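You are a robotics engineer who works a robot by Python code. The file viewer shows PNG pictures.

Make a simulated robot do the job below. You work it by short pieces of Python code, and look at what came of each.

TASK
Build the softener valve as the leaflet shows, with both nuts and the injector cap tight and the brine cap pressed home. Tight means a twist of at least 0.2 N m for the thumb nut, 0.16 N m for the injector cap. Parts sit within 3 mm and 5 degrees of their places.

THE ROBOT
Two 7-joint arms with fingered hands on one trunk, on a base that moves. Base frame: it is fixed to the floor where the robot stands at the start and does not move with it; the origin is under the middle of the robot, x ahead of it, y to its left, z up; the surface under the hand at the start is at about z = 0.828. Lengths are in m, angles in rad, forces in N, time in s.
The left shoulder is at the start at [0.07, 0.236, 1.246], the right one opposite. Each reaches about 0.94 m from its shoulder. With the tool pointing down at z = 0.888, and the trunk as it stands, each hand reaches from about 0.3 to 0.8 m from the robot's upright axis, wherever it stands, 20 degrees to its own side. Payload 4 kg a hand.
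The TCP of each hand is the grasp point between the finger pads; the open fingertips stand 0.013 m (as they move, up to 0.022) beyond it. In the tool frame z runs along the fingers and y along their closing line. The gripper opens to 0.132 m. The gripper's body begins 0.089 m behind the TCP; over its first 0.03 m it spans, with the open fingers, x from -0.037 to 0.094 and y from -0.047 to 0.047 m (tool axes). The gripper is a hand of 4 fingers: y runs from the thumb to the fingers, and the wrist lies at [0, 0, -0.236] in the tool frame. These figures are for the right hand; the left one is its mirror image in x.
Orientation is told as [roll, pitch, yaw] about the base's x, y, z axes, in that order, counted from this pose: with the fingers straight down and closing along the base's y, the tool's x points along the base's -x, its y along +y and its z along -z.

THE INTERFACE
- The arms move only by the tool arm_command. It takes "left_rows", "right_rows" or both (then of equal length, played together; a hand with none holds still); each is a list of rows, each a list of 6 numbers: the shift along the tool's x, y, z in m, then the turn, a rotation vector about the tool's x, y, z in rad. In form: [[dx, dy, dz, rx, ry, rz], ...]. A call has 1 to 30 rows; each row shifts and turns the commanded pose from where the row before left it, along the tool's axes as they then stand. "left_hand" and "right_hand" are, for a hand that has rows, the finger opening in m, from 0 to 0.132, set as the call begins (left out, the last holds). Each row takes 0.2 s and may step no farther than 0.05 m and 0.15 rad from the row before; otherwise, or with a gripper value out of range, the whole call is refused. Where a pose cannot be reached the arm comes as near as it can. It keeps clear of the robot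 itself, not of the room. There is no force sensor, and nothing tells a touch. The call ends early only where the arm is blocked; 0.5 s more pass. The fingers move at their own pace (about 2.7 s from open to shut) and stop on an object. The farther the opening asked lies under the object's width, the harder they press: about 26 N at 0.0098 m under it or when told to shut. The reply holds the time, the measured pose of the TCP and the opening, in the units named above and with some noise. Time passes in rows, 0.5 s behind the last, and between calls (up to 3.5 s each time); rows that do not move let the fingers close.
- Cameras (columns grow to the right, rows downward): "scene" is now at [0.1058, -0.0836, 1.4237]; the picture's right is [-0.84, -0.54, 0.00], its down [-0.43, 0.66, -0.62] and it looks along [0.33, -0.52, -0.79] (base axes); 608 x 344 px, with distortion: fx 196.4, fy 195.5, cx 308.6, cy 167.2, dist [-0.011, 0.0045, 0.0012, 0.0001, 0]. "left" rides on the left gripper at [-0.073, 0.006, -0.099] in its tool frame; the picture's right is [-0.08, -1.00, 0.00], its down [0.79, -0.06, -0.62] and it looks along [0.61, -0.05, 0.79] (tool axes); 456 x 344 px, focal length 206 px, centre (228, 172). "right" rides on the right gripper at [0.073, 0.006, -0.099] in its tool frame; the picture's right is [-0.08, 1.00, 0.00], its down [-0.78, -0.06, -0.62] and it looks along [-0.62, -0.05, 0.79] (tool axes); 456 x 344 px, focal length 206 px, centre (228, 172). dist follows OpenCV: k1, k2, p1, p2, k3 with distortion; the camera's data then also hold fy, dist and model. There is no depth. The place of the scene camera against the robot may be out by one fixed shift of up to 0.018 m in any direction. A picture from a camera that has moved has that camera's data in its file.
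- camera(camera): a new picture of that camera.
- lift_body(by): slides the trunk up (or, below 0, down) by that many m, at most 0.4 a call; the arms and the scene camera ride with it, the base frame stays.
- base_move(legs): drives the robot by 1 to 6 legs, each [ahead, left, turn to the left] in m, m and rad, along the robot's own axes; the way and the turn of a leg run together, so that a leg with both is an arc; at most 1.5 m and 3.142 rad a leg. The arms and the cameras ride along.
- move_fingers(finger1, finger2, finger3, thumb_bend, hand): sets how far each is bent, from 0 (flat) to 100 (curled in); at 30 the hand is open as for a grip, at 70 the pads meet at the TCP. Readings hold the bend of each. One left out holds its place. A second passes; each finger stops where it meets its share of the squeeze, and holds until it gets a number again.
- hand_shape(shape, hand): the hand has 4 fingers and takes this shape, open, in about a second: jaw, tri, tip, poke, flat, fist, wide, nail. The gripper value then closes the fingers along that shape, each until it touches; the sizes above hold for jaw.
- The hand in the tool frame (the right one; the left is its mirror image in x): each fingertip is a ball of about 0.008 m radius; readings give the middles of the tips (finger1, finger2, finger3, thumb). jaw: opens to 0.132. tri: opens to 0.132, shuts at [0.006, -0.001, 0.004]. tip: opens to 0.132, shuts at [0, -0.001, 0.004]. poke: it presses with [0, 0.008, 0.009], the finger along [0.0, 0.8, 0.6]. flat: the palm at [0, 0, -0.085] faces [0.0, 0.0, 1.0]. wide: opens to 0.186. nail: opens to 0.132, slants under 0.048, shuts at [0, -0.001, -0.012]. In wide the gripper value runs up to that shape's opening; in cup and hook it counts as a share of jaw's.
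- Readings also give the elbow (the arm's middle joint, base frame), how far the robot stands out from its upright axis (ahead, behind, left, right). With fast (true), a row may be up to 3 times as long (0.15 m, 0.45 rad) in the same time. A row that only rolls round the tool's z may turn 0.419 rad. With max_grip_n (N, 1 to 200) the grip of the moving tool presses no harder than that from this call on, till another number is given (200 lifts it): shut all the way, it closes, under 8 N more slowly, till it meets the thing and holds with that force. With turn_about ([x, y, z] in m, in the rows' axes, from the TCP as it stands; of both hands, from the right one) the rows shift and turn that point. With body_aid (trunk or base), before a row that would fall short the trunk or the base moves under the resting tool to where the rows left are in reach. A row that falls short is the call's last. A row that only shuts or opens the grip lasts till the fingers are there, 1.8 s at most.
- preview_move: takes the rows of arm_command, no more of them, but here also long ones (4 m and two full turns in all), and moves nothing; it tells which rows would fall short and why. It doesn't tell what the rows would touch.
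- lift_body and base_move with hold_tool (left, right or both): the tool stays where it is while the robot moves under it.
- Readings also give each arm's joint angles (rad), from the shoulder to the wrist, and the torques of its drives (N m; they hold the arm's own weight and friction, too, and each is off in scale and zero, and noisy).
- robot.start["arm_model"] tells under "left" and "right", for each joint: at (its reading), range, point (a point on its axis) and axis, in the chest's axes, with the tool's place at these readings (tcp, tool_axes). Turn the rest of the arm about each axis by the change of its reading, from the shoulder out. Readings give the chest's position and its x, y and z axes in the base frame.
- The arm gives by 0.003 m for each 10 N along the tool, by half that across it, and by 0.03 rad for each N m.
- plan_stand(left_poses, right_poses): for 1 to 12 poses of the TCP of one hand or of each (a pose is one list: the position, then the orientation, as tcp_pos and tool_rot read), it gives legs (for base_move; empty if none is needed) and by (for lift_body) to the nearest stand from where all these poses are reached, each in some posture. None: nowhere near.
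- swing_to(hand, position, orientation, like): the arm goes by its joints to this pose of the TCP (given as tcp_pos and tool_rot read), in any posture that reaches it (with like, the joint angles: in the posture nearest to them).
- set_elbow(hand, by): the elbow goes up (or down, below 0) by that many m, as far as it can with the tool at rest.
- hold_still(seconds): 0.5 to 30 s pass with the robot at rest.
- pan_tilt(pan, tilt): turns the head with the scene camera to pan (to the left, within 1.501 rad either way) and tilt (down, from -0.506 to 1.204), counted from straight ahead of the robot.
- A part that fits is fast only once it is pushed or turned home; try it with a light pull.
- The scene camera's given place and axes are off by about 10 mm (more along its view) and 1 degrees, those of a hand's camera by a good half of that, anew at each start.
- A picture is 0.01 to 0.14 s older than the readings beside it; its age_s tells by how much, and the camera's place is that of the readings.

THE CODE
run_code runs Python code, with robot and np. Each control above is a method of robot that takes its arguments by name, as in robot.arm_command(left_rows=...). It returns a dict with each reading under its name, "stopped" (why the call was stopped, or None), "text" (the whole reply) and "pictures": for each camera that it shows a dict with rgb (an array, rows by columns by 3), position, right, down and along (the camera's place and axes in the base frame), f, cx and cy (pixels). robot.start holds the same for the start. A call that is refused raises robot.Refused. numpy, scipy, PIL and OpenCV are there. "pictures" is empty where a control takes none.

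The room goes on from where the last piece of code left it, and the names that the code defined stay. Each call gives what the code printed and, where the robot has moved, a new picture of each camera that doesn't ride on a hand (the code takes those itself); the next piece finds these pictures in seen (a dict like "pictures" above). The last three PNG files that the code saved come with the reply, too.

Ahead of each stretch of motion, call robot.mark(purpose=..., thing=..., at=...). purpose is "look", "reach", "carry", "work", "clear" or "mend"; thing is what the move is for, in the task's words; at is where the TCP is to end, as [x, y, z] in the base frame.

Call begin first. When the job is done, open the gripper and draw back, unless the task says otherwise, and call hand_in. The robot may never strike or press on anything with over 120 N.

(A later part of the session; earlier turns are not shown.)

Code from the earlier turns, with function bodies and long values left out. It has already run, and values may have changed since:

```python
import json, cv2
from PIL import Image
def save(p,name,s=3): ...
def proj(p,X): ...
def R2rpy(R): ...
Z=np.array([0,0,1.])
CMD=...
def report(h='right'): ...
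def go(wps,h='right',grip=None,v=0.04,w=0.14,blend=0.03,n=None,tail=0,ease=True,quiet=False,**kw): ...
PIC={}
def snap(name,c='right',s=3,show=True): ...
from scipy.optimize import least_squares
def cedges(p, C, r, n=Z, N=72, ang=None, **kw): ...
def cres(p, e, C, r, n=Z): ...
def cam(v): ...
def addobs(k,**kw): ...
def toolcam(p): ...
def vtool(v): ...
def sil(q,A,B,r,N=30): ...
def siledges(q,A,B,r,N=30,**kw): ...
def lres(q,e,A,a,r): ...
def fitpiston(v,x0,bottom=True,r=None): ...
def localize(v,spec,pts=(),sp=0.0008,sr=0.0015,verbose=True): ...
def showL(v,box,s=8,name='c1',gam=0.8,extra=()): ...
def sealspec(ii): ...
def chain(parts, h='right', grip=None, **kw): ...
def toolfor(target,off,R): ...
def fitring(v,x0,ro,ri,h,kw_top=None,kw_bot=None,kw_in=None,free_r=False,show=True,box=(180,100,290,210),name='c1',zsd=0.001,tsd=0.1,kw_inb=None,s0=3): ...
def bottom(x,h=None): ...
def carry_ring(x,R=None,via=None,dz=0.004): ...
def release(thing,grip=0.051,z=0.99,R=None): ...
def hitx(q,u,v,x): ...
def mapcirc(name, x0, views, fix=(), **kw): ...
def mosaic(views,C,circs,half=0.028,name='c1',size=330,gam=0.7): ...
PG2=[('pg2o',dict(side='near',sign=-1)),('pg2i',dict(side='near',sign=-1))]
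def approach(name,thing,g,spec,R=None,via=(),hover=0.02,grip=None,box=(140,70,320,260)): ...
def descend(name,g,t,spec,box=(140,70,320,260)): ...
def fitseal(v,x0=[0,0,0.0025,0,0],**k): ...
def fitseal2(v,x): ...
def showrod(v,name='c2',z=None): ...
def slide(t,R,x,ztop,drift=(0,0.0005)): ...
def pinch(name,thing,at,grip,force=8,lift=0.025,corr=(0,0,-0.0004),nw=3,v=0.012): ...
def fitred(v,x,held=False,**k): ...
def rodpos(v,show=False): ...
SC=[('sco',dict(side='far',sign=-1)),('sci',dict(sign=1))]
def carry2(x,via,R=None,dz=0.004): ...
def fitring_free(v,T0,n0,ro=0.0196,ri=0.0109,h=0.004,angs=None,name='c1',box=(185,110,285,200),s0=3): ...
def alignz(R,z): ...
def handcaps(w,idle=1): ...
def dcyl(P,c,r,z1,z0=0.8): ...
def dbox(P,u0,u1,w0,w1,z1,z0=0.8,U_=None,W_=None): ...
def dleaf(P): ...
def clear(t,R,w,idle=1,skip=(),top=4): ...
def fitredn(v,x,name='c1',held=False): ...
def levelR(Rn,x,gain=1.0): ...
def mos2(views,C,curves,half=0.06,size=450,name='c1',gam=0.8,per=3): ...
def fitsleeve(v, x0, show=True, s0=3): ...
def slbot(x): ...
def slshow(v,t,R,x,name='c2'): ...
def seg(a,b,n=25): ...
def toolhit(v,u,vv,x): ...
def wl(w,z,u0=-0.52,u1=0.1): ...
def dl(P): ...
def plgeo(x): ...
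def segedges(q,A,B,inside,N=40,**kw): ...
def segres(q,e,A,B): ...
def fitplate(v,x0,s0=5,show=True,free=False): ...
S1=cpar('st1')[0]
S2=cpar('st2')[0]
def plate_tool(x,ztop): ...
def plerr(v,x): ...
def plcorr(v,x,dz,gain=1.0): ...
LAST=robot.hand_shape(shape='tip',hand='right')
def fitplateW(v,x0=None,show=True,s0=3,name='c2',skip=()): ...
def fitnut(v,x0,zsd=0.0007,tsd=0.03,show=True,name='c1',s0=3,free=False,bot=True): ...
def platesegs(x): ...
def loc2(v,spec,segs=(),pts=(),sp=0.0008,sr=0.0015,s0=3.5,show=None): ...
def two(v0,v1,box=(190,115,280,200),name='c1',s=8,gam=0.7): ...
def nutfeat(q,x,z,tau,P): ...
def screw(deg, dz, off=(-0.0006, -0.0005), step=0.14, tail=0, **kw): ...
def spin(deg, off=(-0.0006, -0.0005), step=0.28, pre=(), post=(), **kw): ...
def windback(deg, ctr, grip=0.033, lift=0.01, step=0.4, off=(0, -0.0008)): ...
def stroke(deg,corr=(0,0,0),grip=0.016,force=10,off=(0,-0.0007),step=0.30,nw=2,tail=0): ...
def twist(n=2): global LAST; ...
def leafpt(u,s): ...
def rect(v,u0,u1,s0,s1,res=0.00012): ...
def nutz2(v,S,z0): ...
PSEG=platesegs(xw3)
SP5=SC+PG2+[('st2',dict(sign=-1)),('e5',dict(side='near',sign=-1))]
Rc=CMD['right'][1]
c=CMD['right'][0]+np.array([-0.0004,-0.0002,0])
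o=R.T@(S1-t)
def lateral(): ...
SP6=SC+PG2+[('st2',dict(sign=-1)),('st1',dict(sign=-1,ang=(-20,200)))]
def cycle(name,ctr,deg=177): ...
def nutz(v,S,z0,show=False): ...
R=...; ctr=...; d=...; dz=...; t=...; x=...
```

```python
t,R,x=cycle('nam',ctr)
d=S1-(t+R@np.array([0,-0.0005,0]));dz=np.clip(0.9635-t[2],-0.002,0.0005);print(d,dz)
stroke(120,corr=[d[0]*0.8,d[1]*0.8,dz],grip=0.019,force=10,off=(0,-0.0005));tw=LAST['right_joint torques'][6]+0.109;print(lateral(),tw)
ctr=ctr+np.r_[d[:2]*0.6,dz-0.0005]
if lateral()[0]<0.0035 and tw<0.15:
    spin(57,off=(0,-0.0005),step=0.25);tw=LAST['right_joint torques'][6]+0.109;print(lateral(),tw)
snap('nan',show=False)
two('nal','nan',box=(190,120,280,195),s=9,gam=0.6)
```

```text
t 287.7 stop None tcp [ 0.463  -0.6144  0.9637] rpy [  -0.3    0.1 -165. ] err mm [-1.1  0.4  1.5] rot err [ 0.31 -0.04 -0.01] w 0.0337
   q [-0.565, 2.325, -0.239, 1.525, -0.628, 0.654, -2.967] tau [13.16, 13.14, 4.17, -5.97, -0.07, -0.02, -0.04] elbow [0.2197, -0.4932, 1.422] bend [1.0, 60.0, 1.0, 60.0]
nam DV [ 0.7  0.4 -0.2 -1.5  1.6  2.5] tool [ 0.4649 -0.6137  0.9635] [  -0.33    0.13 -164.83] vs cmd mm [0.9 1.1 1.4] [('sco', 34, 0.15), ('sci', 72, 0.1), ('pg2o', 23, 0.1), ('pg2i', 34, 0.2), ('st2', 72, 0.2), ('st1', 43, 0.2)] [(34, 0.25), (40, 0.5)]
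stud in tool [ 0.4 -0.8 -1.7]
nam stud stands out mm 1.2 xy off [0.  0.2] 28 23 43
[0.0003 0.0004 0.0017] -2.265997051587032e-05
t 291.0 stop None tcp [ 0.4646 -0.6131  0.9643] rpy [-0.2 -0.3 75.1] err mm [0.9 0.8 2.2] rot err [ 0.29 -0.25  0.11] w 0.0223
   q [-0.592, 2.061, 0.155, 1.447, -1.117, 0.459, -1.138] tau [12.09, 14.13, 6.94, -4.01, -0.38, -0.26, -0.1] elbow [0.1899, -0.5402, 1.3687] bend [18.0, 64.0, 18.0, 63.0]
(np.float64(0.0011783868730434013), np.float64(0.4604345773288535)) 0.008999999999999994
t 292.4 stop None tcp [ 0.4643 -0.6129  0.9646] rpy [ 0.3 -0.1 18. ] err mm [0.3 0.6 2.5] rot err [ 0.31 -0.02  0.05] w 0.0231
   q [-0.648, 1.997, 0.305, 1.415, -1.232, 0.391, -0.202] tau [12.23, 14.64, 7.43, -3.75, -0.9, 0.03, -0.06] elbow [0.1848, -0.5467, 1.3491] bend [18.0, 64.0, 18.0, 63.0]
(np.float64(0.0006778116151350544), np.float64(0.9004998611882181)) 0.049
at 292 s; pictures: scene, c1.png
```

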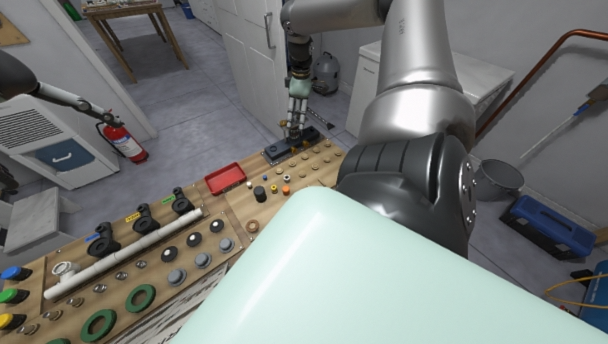

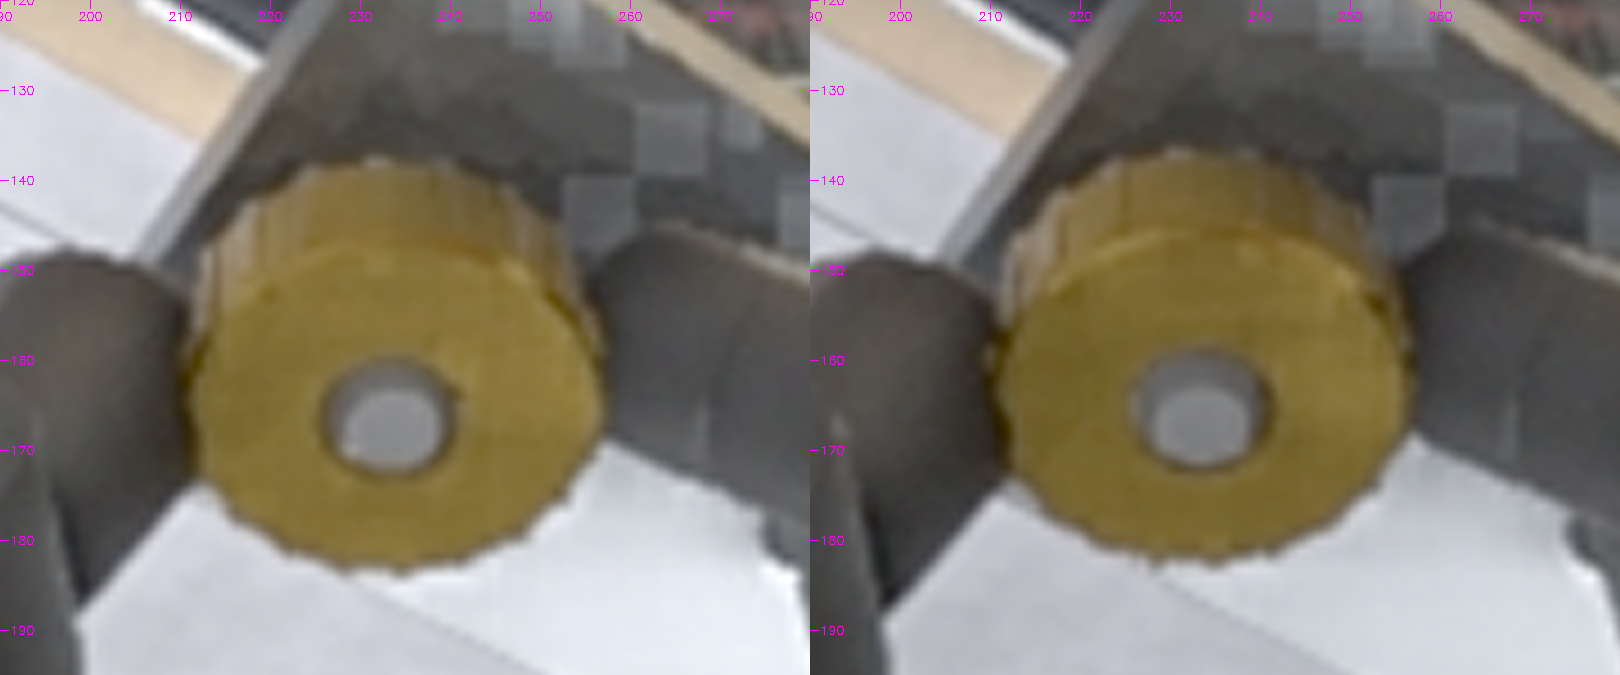

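```python
ctr[2]=0.9608
t,R,x=cycle('nao',ctr)
d=S1-(t+R@np.array([0,-0.0005,0]));dz=np.clip(0.9627-t[2],-0.002,0.0005);print(d,dz)
stroke(20,corr=[d[0]*0.8,d[1]*0.8,dz],grip=0.019,force=14,off=(0,-0.0005),step=0.12,nw=3);tot=20
tw=LAST['right_joint torques'][6]+0.109;print(tot,lateral(),tw)
while tot<175 and lateral()[0]<0.003 and tw<0.26:
    a=12 if tw>0.12 else 22
    spin(a,off=(0,-0.0005),step=0.13,quiet=True);tot+=a;tw=LAST['right_joint torques'][6]+0.109;print(tot,np.round(lateral(),4),round(tw,2))
snap('nap',show=False);twist(1);report()
two('nao','nap',box=(190,120,280,195),s=9,gam=0.6)
```

```text
t 296.5 stop None tcp [ 0.4639 -0.6133  0.9644] rpy [  -0.2    0.  -164.6] err mm [-0.4  1.3  3.6] rot err [0.17 0.05 0.39] w 0.0348
   q [-0.579, 2.367, -0.283, 1.536, -0.548, 0.67, -2.922] tau [12.64, 12.42, 4.33, -5.7, 0.11, -0.13, -0.02] elbow [0.2267, -0.4849, 1.4316] bend [1.0, 60.0, 1.0, 59.0]
nao DV [-0.3 -0.4 -0.6 -1.   1.3  0.5] tool [ 0.4654 -0.6128  0.9626] [  -0.08   -0.13 -164.52] vs cmd mm [1.1 1.7 1.8] [('sco', 34, 0.15), ('sci', 72, 0.2), ('pg2o', 24, 0.1), ('pg2i', 34, 0.3), ('st2', 72, 0.29), ('st1', 43, 0.38)] [(31, 0.4), (39, 0.71)]
stud in tool [-0.3 -0.1 -2.6]
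nao stud stands out mm 1.76 xy off [0.  0.5] 27 23 38
[-0.0002 -0.0004  0.0026] 6.085961148771801e-05
t 299.2 stop None tcp [ 0.4643 -0.6149  0.9644] rpy [ -0.1  -0.2 175.3] err mm [0.3 0.  3.5] rot err [0.13 0.22 0.27] w 0.0245
   q [-0.569, 2.321, -0.229, 1.525, -0.642, 0.651, -2.627] tau [13.44, 13.67, 5.16, -6.89, 0.32, -0.45, -0.08] elbow [0.221, -0.4922, 1.4252] bend [25.0, 64.0, 23.0, 62.0]
20 (np.float64(0.00033421161392178765), np.float64(0.5521775076911409)) 0.028999999999999998
42 [0.0006 0.8509] 0.01
64 [0.0006 0.6748] -0.04
86 [0.0007 0.857 ] 0.01
108 [0.0009 0.5501] -0.02
130 [0.0017 0.5224] -0.02
152 [0.0013 0.4105] 0.03
174 [0.0005 0.3985] -0.01
196 [0.0108 5.6719] 1.6
twist [1.6  1.59] mean 1.594
t 309.3 stop None tcp [ 0.4535 -0.6135  0.9604] rpy [0.5 0.7 1.7] err mm [-10.5   0.4  -0.5] rot err [0.51 0.75 2.72] w 0.0217
   q [-0.646, 2.0, 0.286, 1.417, -1.23, 0.403, 0.082] tau [17.17, 17.61, 13.97, -7.36, 5.83, -0.81, 1.48] elbow [0.1859, -0.5465, 1.3511] bend [27.0, 66.0, 23.0, 63.0]
at 309 s; pictures: scene, c1.png
```

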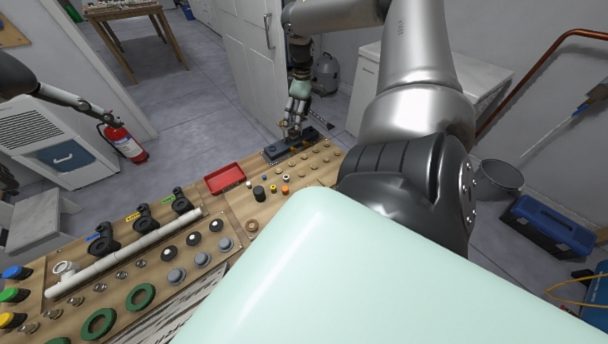

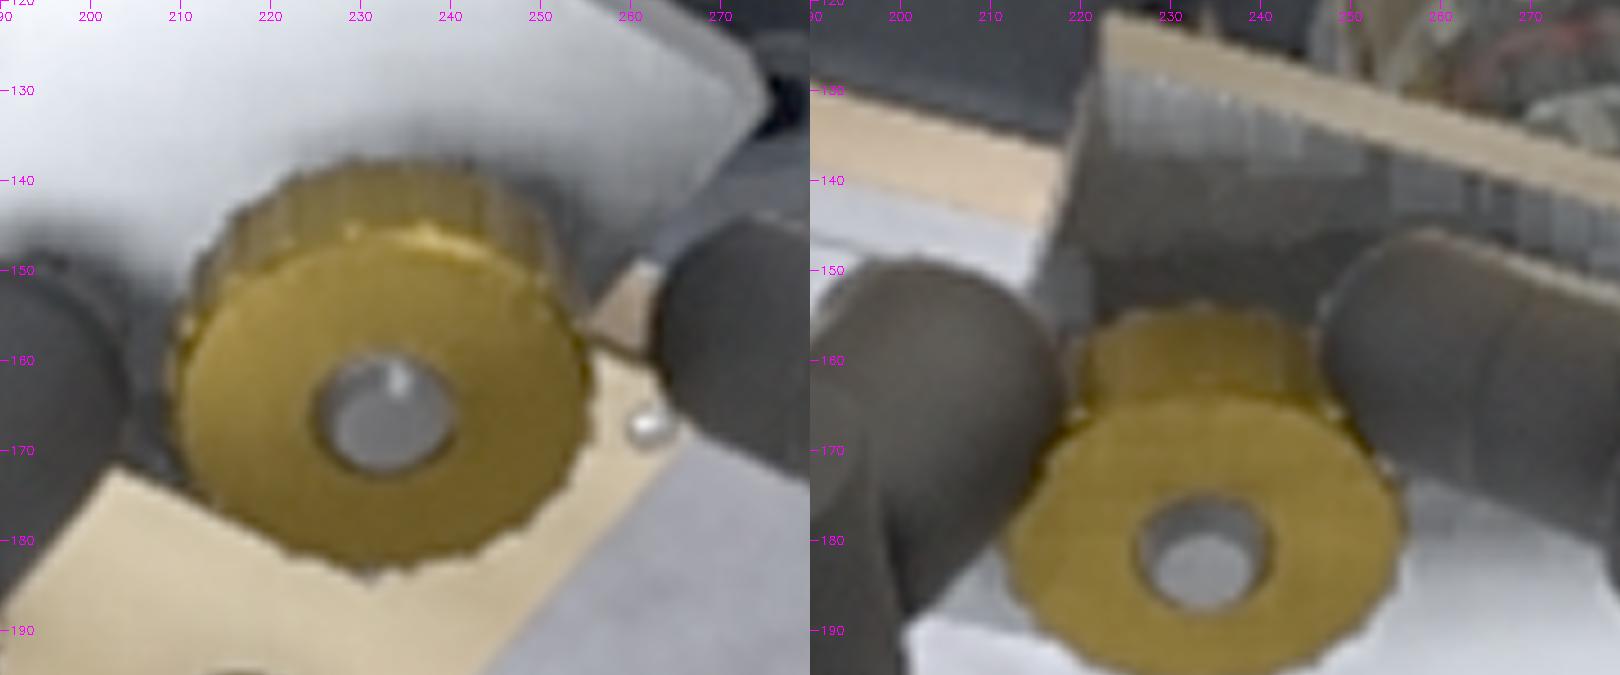

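```python
robot.mark(purpose='mend',thing='second thumb nut',at=[float(S1[0]),float(S1[1]),0.962])
spin(-19,off=(0,-0.0005),step=0.17)
snap('naq',show=False)
ctr=np.array([0.4641,-0.6147,0.9606])
t,R,x=cycle('nar',ctr)
nutz('nar',S2,0.962);nutz('nao',S2,0.962)
two('nao','nar',box=(40,50,280,200),s=3.5,gam=0.8)
two('nao','nar',box=(190,120,280,195),s=9,gam=0.6,name='c2')
```

```text
t 310.4 stop None tcp [ 0.4607 -0.6147  0.9624] rpy [ 0.4  0.3 17.9] err mm [-3.2 -0.8  1.5] rot err [ 0.29  0.4  -0.12] w 0.0216
   q [-0.639, 2.016, 0.267, 1.414, -1.213, 0.415, -0.192] tau [13.99, 15.33, 11.13, -3.64, 2.72, 0.09, -0.09] elbow [0.1885, -0.5481, 1.3538] bend [22.0, 64.0, 23.0, 63.0]
t 314.3 stop None tcp [ 0.4636 -0.6129  0.9644] rpy [  -0.5   -0.1 -164.7] err mm [-0.5  1.8  3.8] rot err [0.41 0.23 0.33] w 0.0344
   q [-0.579, 2.354, -0.269, 1.532, -0.571, 0.667, -2.936] tau [11.91, 11.95, 4.15, -5.7, 0.13, -0.03, -0.15] elbow [0.2274, -0.4866, 1.4283] bend [1.0, 60.0, 0.0, 60.0]
nar DV [ 0.8  1.2 -0.3 -2.3 -0.  -0.3] tool [ 0.4645 -0.6124  0.9627] [  -0.13   -0.23 -164.57] vs cmd mm [0.4 2.3 2.1] [('sco', 34, 0.2), ('sci', 72, 0.1), ('pg2o', 24, 0.1), ('pg2i', 34, 0.25), ('st2', 72, 0.19), ('st1', 43, 0.3)] [(33, 0.51), (40, 0.61)]
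stud in tool [ 0.5  0.5 -2.5]
nar stud stands out mm 2.31 xy off [-0.1  0.5] 27 25 39
nar stud stands out mm 2.21 xy off [-0.2  0. ] 27 19 44
nao stud stands out mm 2.25 xy off [-0.2 -0. ] 28 21 43
at 314 s; pictures: scene, c1.png, c2.png
```

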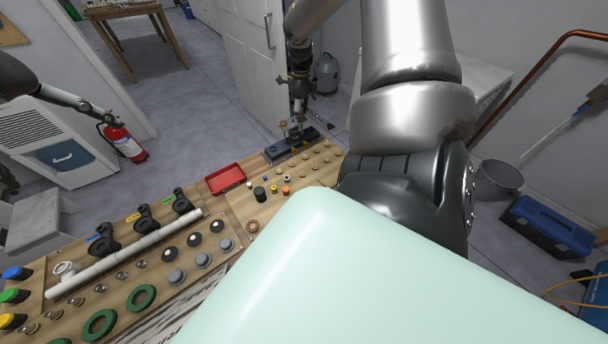

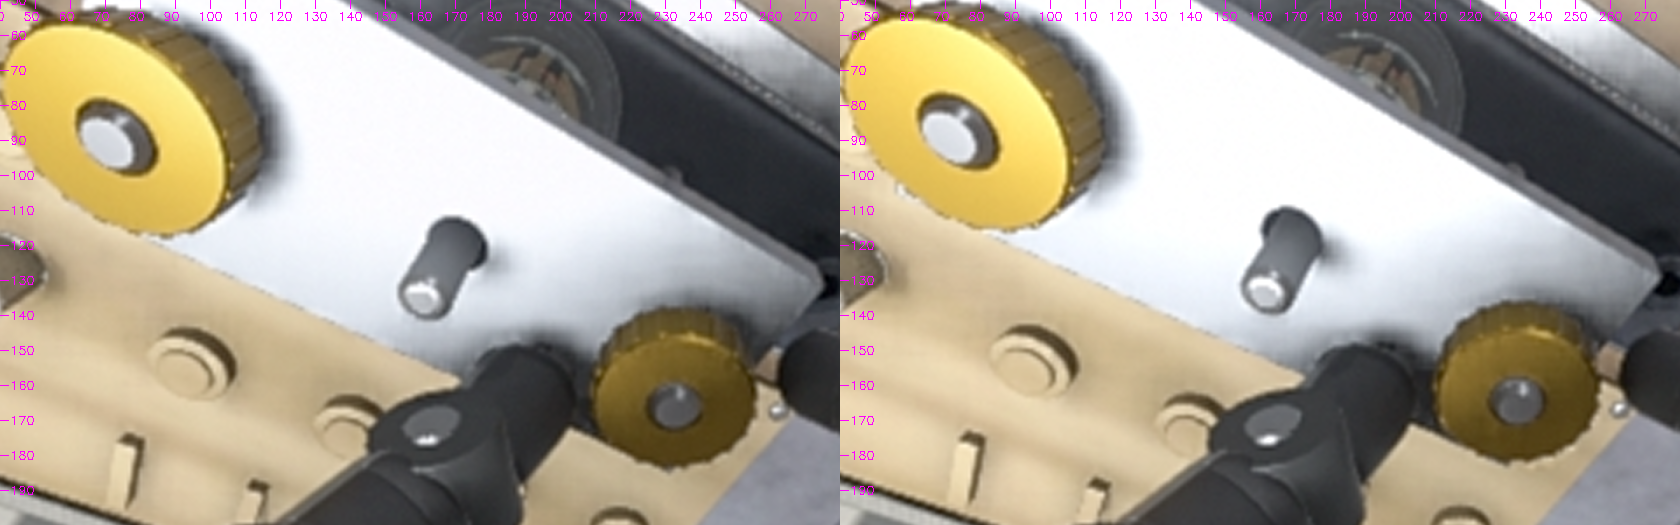

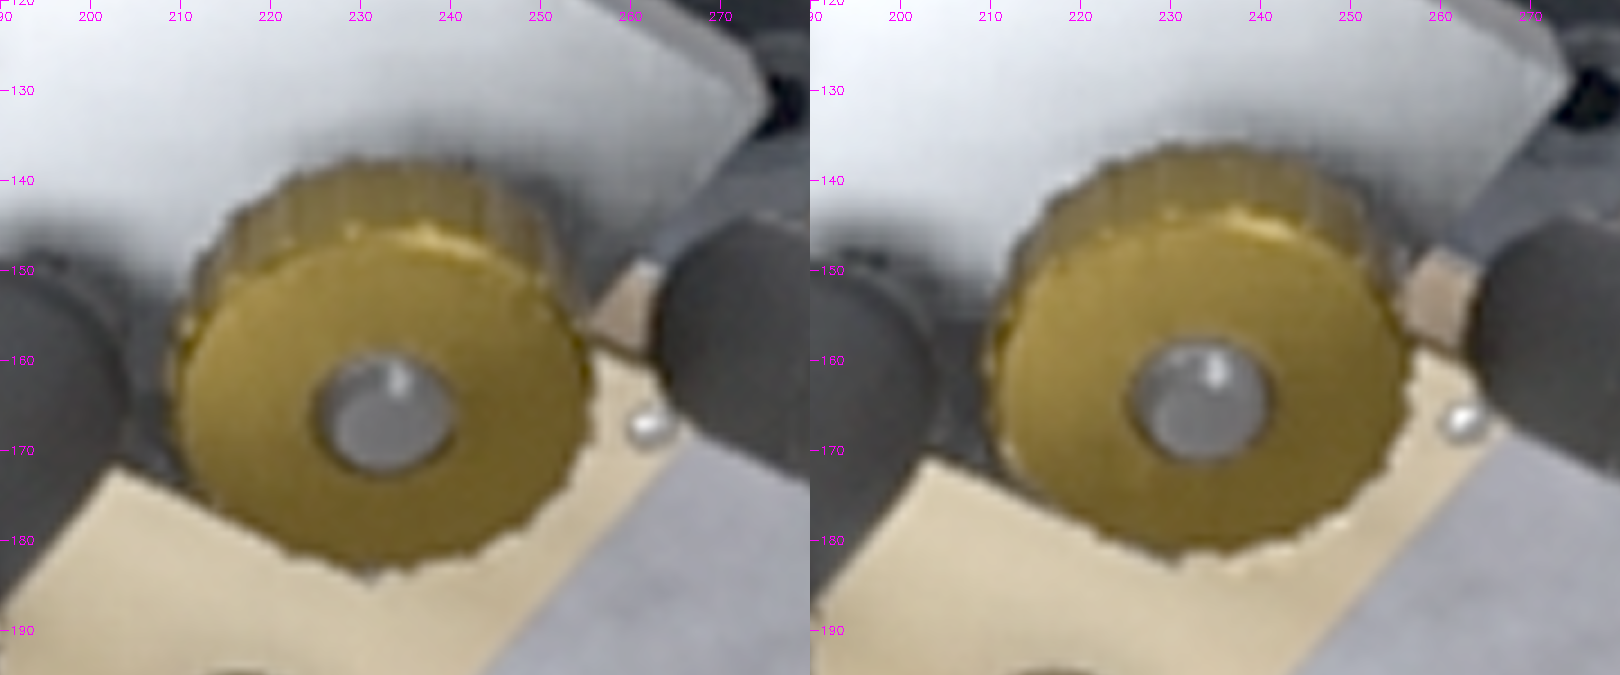

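```python
def unwrap(v,S,ztop,a0,a1,h=0.011,r=0.0136):
    th=np.radians(np.arange(a0,a1,0.1));zz=np.arange(0.002,-h,-0.0001);T,ZZ=np.meshgrid(th,zz)
    X=np.stack([S[0]+r*np.cos(T),S[1]+r*np.sin(T),ztop+ZZ],-1);uv=proj(cam(v),X.reshape(-1,3)).reshape(*T.shape,2).astype(np.float32)
    return cv2.remap(PIC[v]['rgb'],uv[...,0],uv[...,1],cv2.INTER_CUBIC)
ims=[]
for v in ['nah','naj','nak','nam','nao','nar']:
    x=nutz(v,S2,0.9628);ims.append(unwrap(v,x,x[2],-130,20))
im=np.vstack(ims);Image.fromarray((255*(im/255.)**0.7).astype(np.uint8)).save('c1.png')
robot.mark(purpose='work',thing='second thumb nut',at=[float(S1[0]),float(S1[1]),0.962])
d=S1-(t+R@np.array([0,-0.0005,0]));dz=np.clip(0.9623-t[2],-0.002,0.0005);print(d,dz)
stroke(20,corr=[d[0]*0.8,d[1]*0.8,dz],grip=0.019,force=14,off=(0,-0.0005),step=0.12,nw=3);tot=20
tw=LAST['right_joint torques'][6]+0.109;print(tot,lateral(),tw)
while lateral()[0]<0.003 and tw<0.26:
    a=12 if tw>0.12 else 20
    if tot+a>172: break
    spin(a,off=(0,-0.0005),step=0.13,quiet=True);tot+=a;tw=LAST['right_joint torques'][6]+0.109;print(tot,np.round(lateral(),4),round(tw,2))
snap('nas',show=False);twist(1);report()
two('nar','nas',box=(190,120,280,195),s=9,gam=0.6,name='c2')
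```

```text
nah stud stands out mm 2.35 xy off [-0.1 -0.1] 28 19 43
naj stud stands out mm 2.31 xy off [-0.1 -0. ] 28 17 43
nak stud stands out mm 2.29 xy off [-0.1 -0. ] 28 20 43
nam stud stands out mm 2.39 xy off [-0.1 -0. ] 27 18 44
nao stud stands out mm 2.24 xy off [-0.2 -0. ] 28 22 43
nar stud stands out mm 2.2 xy off [-0.1  0. ] 27 18 44
[ 0.0007 -0.0008  0.0025] -0.00043804909539224557
t 316.9 stop None tcp [ 0.4627 -0.6139  0.9629] rpy [ -0.3  -0.1 175.6] err mm [-1.8  1.5  2.7] rot err [0.29 0.09 0.61] w 0.0242
   q [-0.567, 2.306, -0.215, 1.522, -0.661, 0.641, -2.646] tau [13.14, 12.76, 4.76, -6.08, 0.47, -0.7, 0.03] elbow [0.2155, -0.4978, 1.4236] bend [19.0, 64.0, 24.0, 62.0]
20 (np.float64(0.00233974977771239), np.float64(0.8431488599292535)) 0.139
32 [0.0022 0.9837] 0.1
52 [0.0025 1.2313] 0.15
64 [0.0007 0.283 ] 0.16
76 [0.0007 0.5944] -0.01
96 [0.0006 0.5714] 0.1
116 [0.0009 0.7879] 0.05
136 [0.0007 0.4123] 0.01
156 [0.0013 0.6762] 0.06
twist [0.06 0.04] mean 0.049
t 325.8 stop None tcp [ 0.4633 -0.6136  0.9623] rpy [ 0.2  0.  38.9] err mm [-0.9  0.9  2.1] rot err [ 0.13  0.11 -0.1 ] w 0.0242
   q [-0.616, 2.044, 0.204, 1.431, -1.154, 0.44, -0.529] tau [12.26, 14.78, 7.62, -4.65, 0.43, -0.48, -0.07] elbow [0.1935, -0.5404, 1.3606] bend [19.0, 64.0, 27.0, 62.0]
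at 326 s; pictures: scene, c1.png, c2.png
```

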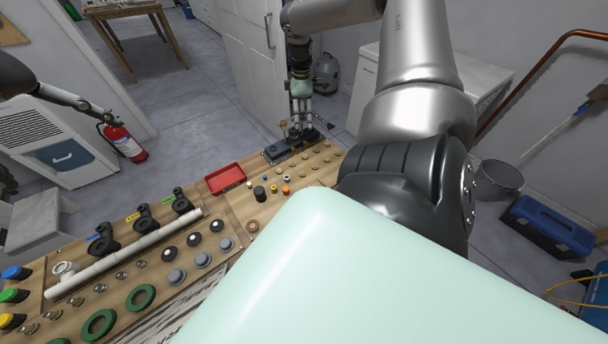

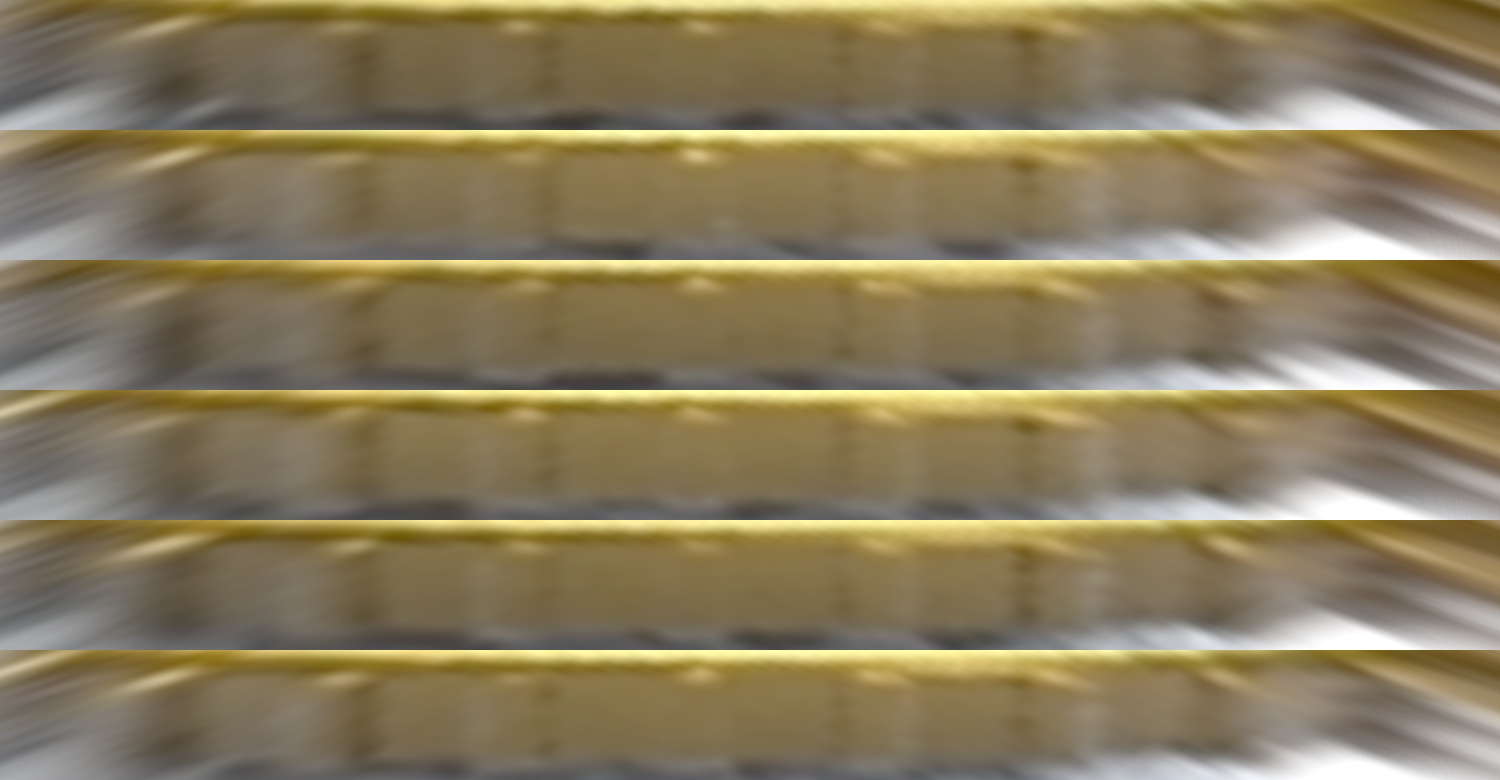

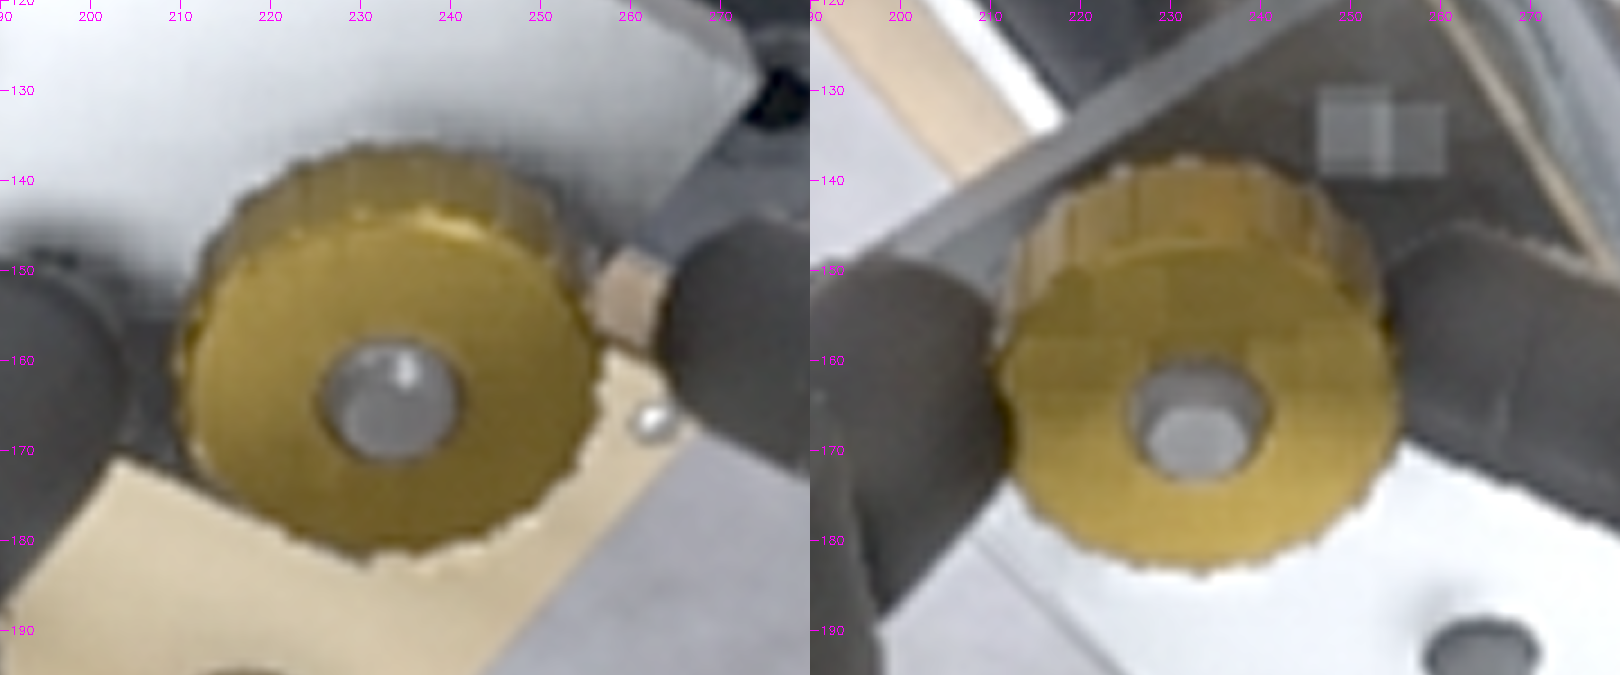

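```python
print(np.degrees(R2rpy(CMD['right'][1])))
spin(19,off=(0,-0.0005),step=0.13);tw=LAST['right_joint torques'][6]+0.109;print(lateral(),tw)
snap('nat',show=False)
two('nbs','nat',box=(200,125,265,190),s=13,gam=0.6)
```

```text
[ 0.  0. 39.]
t 326.9 stop None tcp [ 0.4634 -0.6134  0.9623] rpy [ 0.2  0.1 20.3] err mm [-1.   1.   2.1] rot err [0.18 0.19 0.34] w 0.0241
   q [-0.656, 2.007, 0.293, 1.41, -1.216, 0.403, -0.237] tau [11.87, 13.33, 7.5, -4.12, 0.52, -0.57, -0.06] elbow [0.1879, -0.5456, 1.3516] bend [19.0, 64.0, 27.0, 62.0]
(np.float64(0.001412904905646629), np.float64(0.7715568676384132)) 0.049
at 327 s; pictures: scene, c1.png
```

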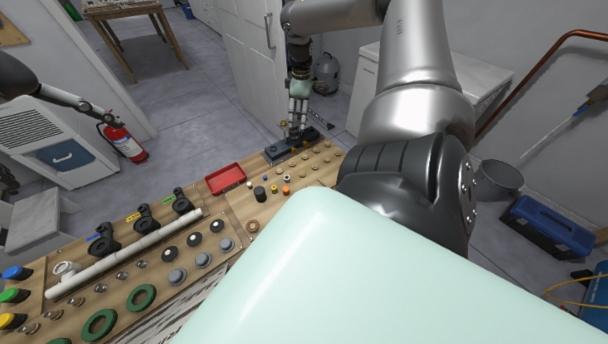

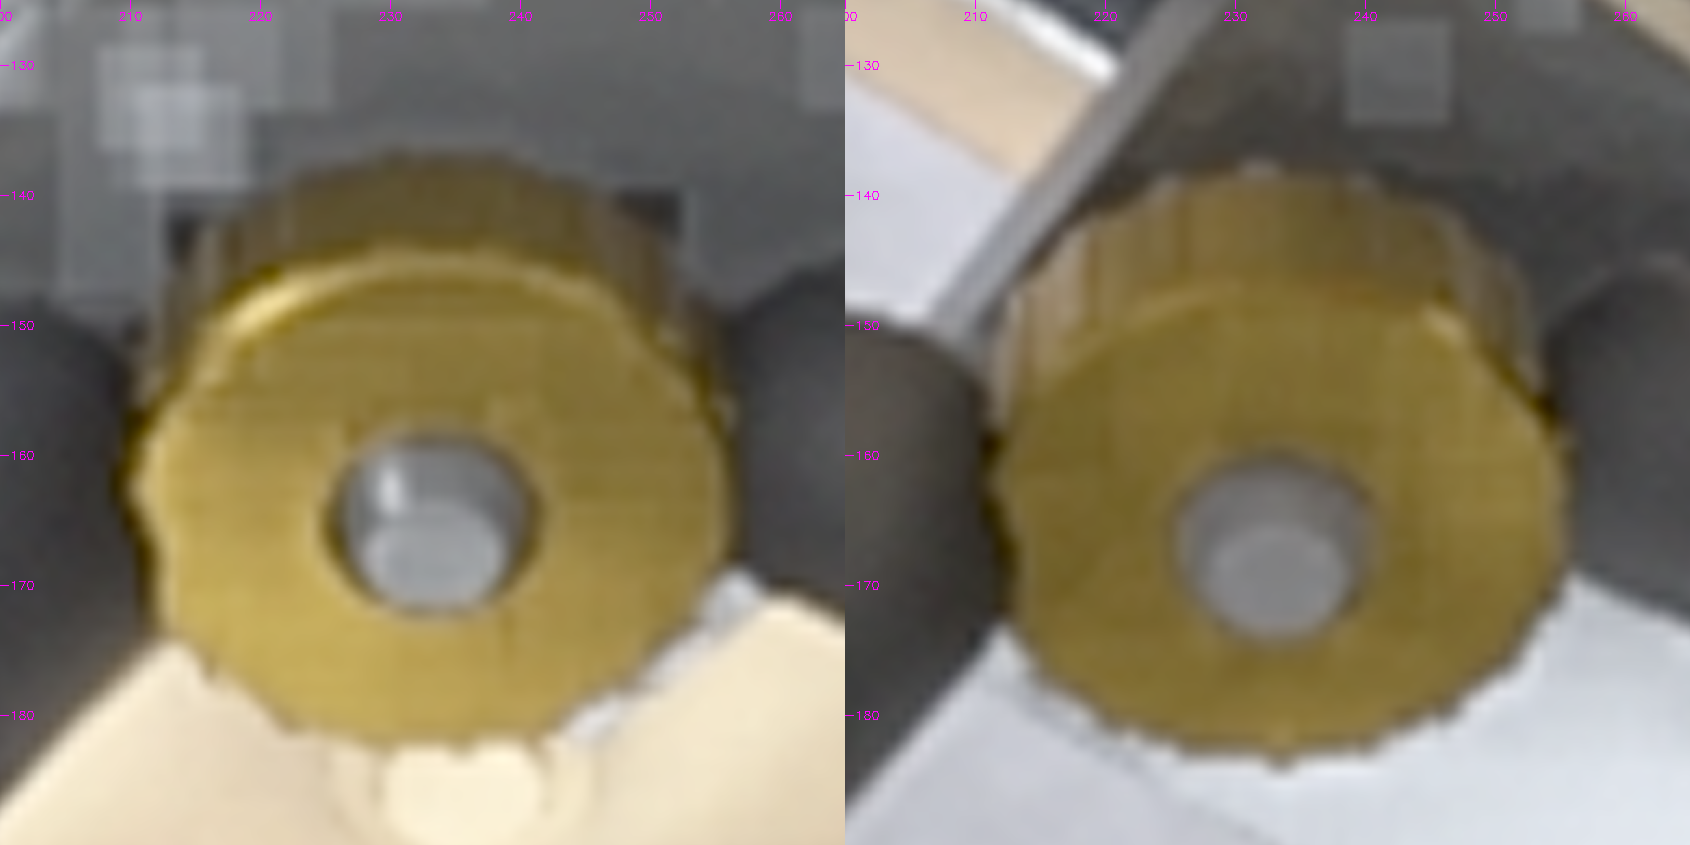

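```python
ctr=np.array([0.4643,-0.6150,0.9598])
t,R,x=cycle('nau',ctr,deg=175)
nutz('nau',S2,0.962)
d=S1-(t+R@np.array([0,-0.0005,0]));dz=np.clip(0.9620-t[2],-0.002,0.0005);print(d,dz)
stroke(20,corr=[d[0]*0.8,d[1]*0.8,dz],grip=0.019,force=14,off=(0,-0.0005),step=0.12,nw=3);tot=20
tw=LAST['right_joint torques'][6]+0.109;print(tot,lateral(),tw)
while lateral()[1]<2.0 and tw<0.26:
    a=12 if tw>0.17 else 22
    if tot+a>175: break
    spin(a,off=(0,-0.0005),step=0.13,quiet=True);tot+=a;tw=LAST['right_joint torques'][6]+0.109;print(tot,np.round(lateral(),4),round(tw,2))
snap('nav',show=False);twist(1);report()
two('nau','nav',box=(190,120,280,195),s=9,gam=0.6,name='c2')
```

```text
t 330.7 stop None tcp [ 0.4645 -0.6144  0.9633] rpy [  -0.1    0.1 -164.6] err mm [0.2 0.6 3.5] rot err [ 0.13 -0.03  0.39] w 0.0338
   q [-0.574, 2.337, -0.25, 1.529, -0.604, 0.656, -2.955] tau [11.44, 11.86, 4.03, -5.46, -0.05, 0.01, -0.04] elbow [0.2224, -0.4925, 1.4258] bend [1.0, 59.0, 3.0, 60.0]
nau DV [1.5 0.8 0.8 0.1 0.3 2.2] tool [ 0.4655 -0.613   0.9629] [  -0.05    0.01 -164.48] vs cmd mm [1.2 2.  3.1] [('sco', 34, 0.2), ('sci', 72, 0.1), ('pg2o', 24, 0.1), ('pg2i', 34, 0.3), ('st2', 72, 0.11), ('st1', 43, 0.31)] [(33, 0.21), (40, 0.45)]
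stud in tool [-0.4 -0.3 -2.3]
nau stud stands out mm 3.01 xy off [0.1 0.3] 22 22 39
nau stud stands out mm 2.41 xy off [-0.1 -0. ] 27 19 43
[-0.0003 -0.0003  0.0023] -0.0009282354435330431
t 333.4 stop None tcp [ 0.4641 -0.614   0.9622] rpy [ -0.3   0.2 175.3] err mm [0.2 1.2 3.3] rot err [ 0.32 -0.26  0.33] w 0.0243
   q [-0.565, 2.288, -0.195, 1.515, -0.691, 0.634, -2.663] tau [11.42, 11.69, 4.26, -5.71, 0.01, -0.56, 0.0] elbow [0.2152, -0.4992, 1.4173] bend [24.0, 65.0, 15.0, 62.0]
20 (np.float64(0.00123658579863392), np.float64(0.5600892785976179)) 0.109
42 [0.0016 0.3202] 0.14
64 [0.0015 0.5295] 0.1
86 [0.0016 0.508 ] 0.09
108 [0.0016 0.6525] 0.11
130 [0.0019 0.5187] 0.11
152 [0.002  0.4401] 0.08
174 [0.0021 0.4851] 0.07
twist [0.07 0.03] mean 0.049
t 342.7 stop None tcp [ 0.465  -0.6127  0.9634] rpy [ 0.2 -0.5 21.3] err mm [1.3 1.6 4.5] rot err [ 0.33 -0.37  0.31] w 0.0237
   q [-0.634, 1.997, 0.286, 1.422, -1.22, 0.393, -0.253] tau [10.64, 12.74, 6.05, -2.99, -0.58, -0.02, -0.08] elbow [0.1857, -0.5491, 1.3474] bend [26.0, 65.0, 14.0, 63.0]
at 343 s; pictures: scene, c2.png
```

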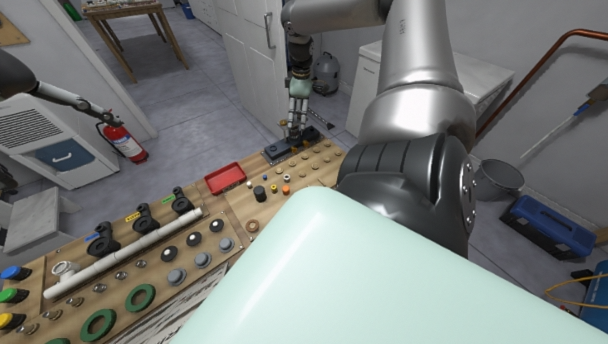

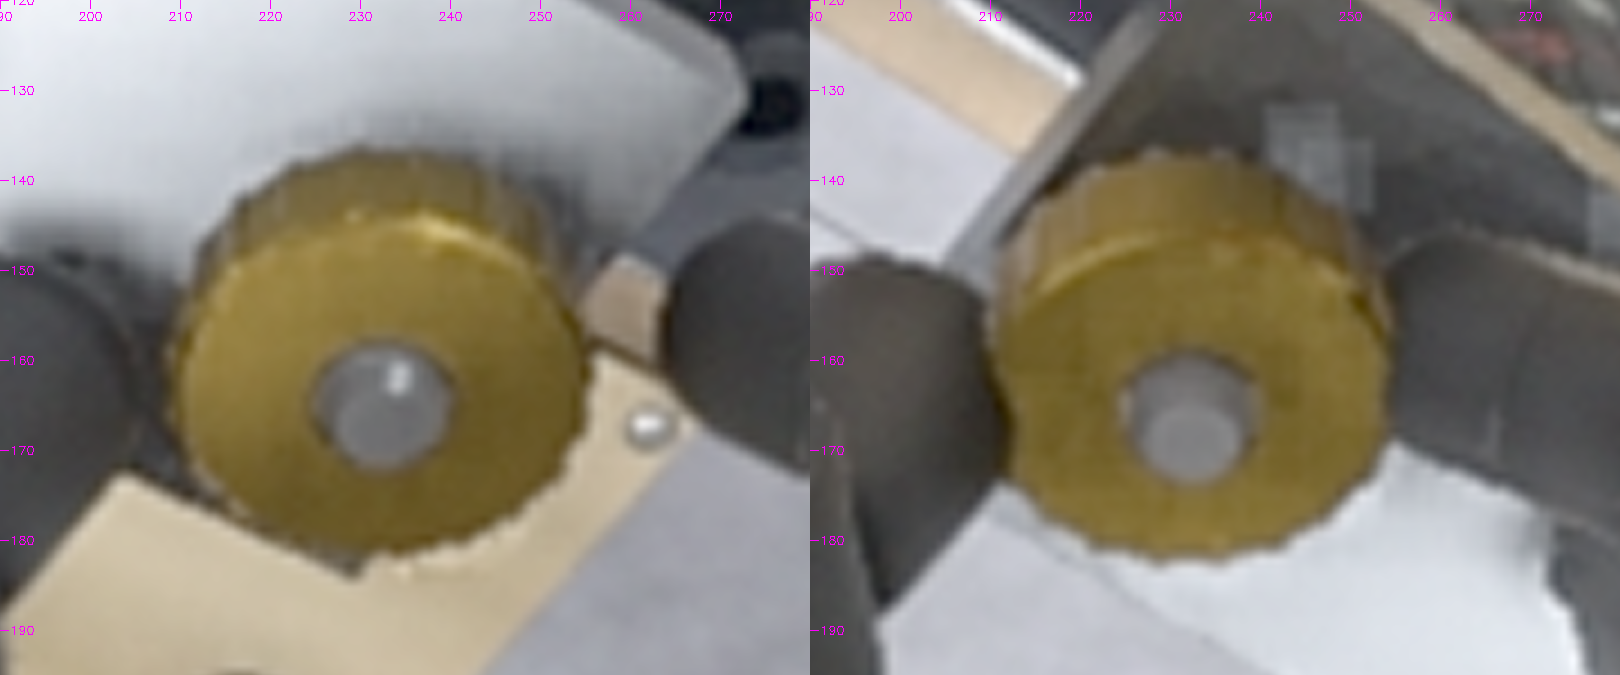

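```python
ctr=np.array([0.4641,-0.6150,0.9636])
t,R,x=cycle('naw',ctr,deg=174)
nutz('naw',S2,0.962)
d=S1-(t+R@np.array([0,-0.0005,0]));dz=np.clip(0.9650-t[2],-0.001,0.002);print(d,dz)
stroke(24,corr=[d[0]*0.8,d[1]*0.8,dz],grip=0.019,force=14,off=(0,-0.0005),step=0.14,nw=3);tot=24
tw=LAST['right_joint torques'][6]+0.109;print(tot,lateral(),tw)
while lateral()[1]<2.0 and tw<0.26:
    a=12 if tw>0.12 else 25
    if tot+a>175: break
    spin(a,off=(0,-0.0005),step=0.15,quiet=True);tot+=a;tw=LAST['right_joint torques'][6]+0.109;print(tot,np.round(lateral(),4),round(tw,2))
snap('nax',show=False);twist(1);report()
two('naw','nax',box=(190,120,280,195),s=9,gam=0.6,name='c2')
```

```text
t 346.8 stop None tcp [ 0.4645 -0.6153  0.9665] rpy [  -0.3    0.3 -164.8] err mm [ 0.4 -0.3  2.9] rot err [ 0.41 -0.19  0.16] w 0.0349
   q [-0.56, 2.334, -0.248, 1.527, -0.618, 0.661, -2.964] tau [13.7, 13.03, 4.45, -5.55, -0.14, -0.08, -0.07] elbow [0.2216, -0.4909, 1.4273] bend [0.0, 60.0, 1.0, 59.0]
naw DV [ 1.4  0.2 -0.6 -2.4 -0.1  2.7] tool [ 0.4661 -0.614   0.9652] [  -0.23    0.26 -164.57] vs cmd mm [2.  1.  1.6] [('sco', 34, 0.11), ('sci', 72, 0.11), ('pg2o', 24, 0.15), ('pg2i', 31, 0.3), ('st2', 72, 0.2), ('st1', 43, 0.3)] [(31, 0.3), (40, 0.61)]
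stud in tool [-0.7 -1.4 -0. ]
naw stud stands out mm 3.79 xy off [0.  0.4] 22 25 41
naw stud stands out mm 2.26 xy off [-0.1 -0. ] 27 21 43
[-0.0009  0.0007  0.    ] -0.00015327301947321015
t 349.4 stop None tcp [ 0.4628 -0.6153  0.9636] rpy [ -0.5   0.1 171.4] err mm [-0.4 -0.9  0.2] rot err [ 0.49 -0.19  0.37] w 0.0229
   q [-0.546, 2.264, -0.166, 1.517, -0.75, 0.62, -2.623] tau [13.43, 14.01, 4.68, -5.93, -0.5, 0.07, -0.1] elbow [0.2088, -0.5063, 1.4188] bend [26.0, 64.0, 22.0, 63.0]
24 (np.float64(0.0009389529558775994), np.float64(0.5048762224545735)) 0.008999999999999994
49 [0.0007 0.43  ] 0.01
74 [0.0001 0.377 ] -0.02
99 [0.0001 0.6395] 0.06
124 [0.002  0.6978] 0.12
149 [0.0023 1.3351] 0.05
174 [0.001  0.3808] 0.13
twist [0.13 0.1 ] mean 0.114
t 357.3 stop None tcp [ 0.4632 -0.6145  0.9637] rpy [ 0.1 -0.2 21.5] err mm [ 0.1 -1.   0.3] rot err [ 0.14 -0.19  0.49] w 0.0232
   q [-0.628, 2.002, 0.281, 1.428, -1.222, 0.394, -0.25] tau [12.66, 14.95, 8.84, -3.4, 0.28, 0.41, -0.01] elbow [0.1848, -0.5469, 1.3497] bend [26.0, 65.0, 26.0, 63.0]
at 357 s; pictures: scene, c2.png
```

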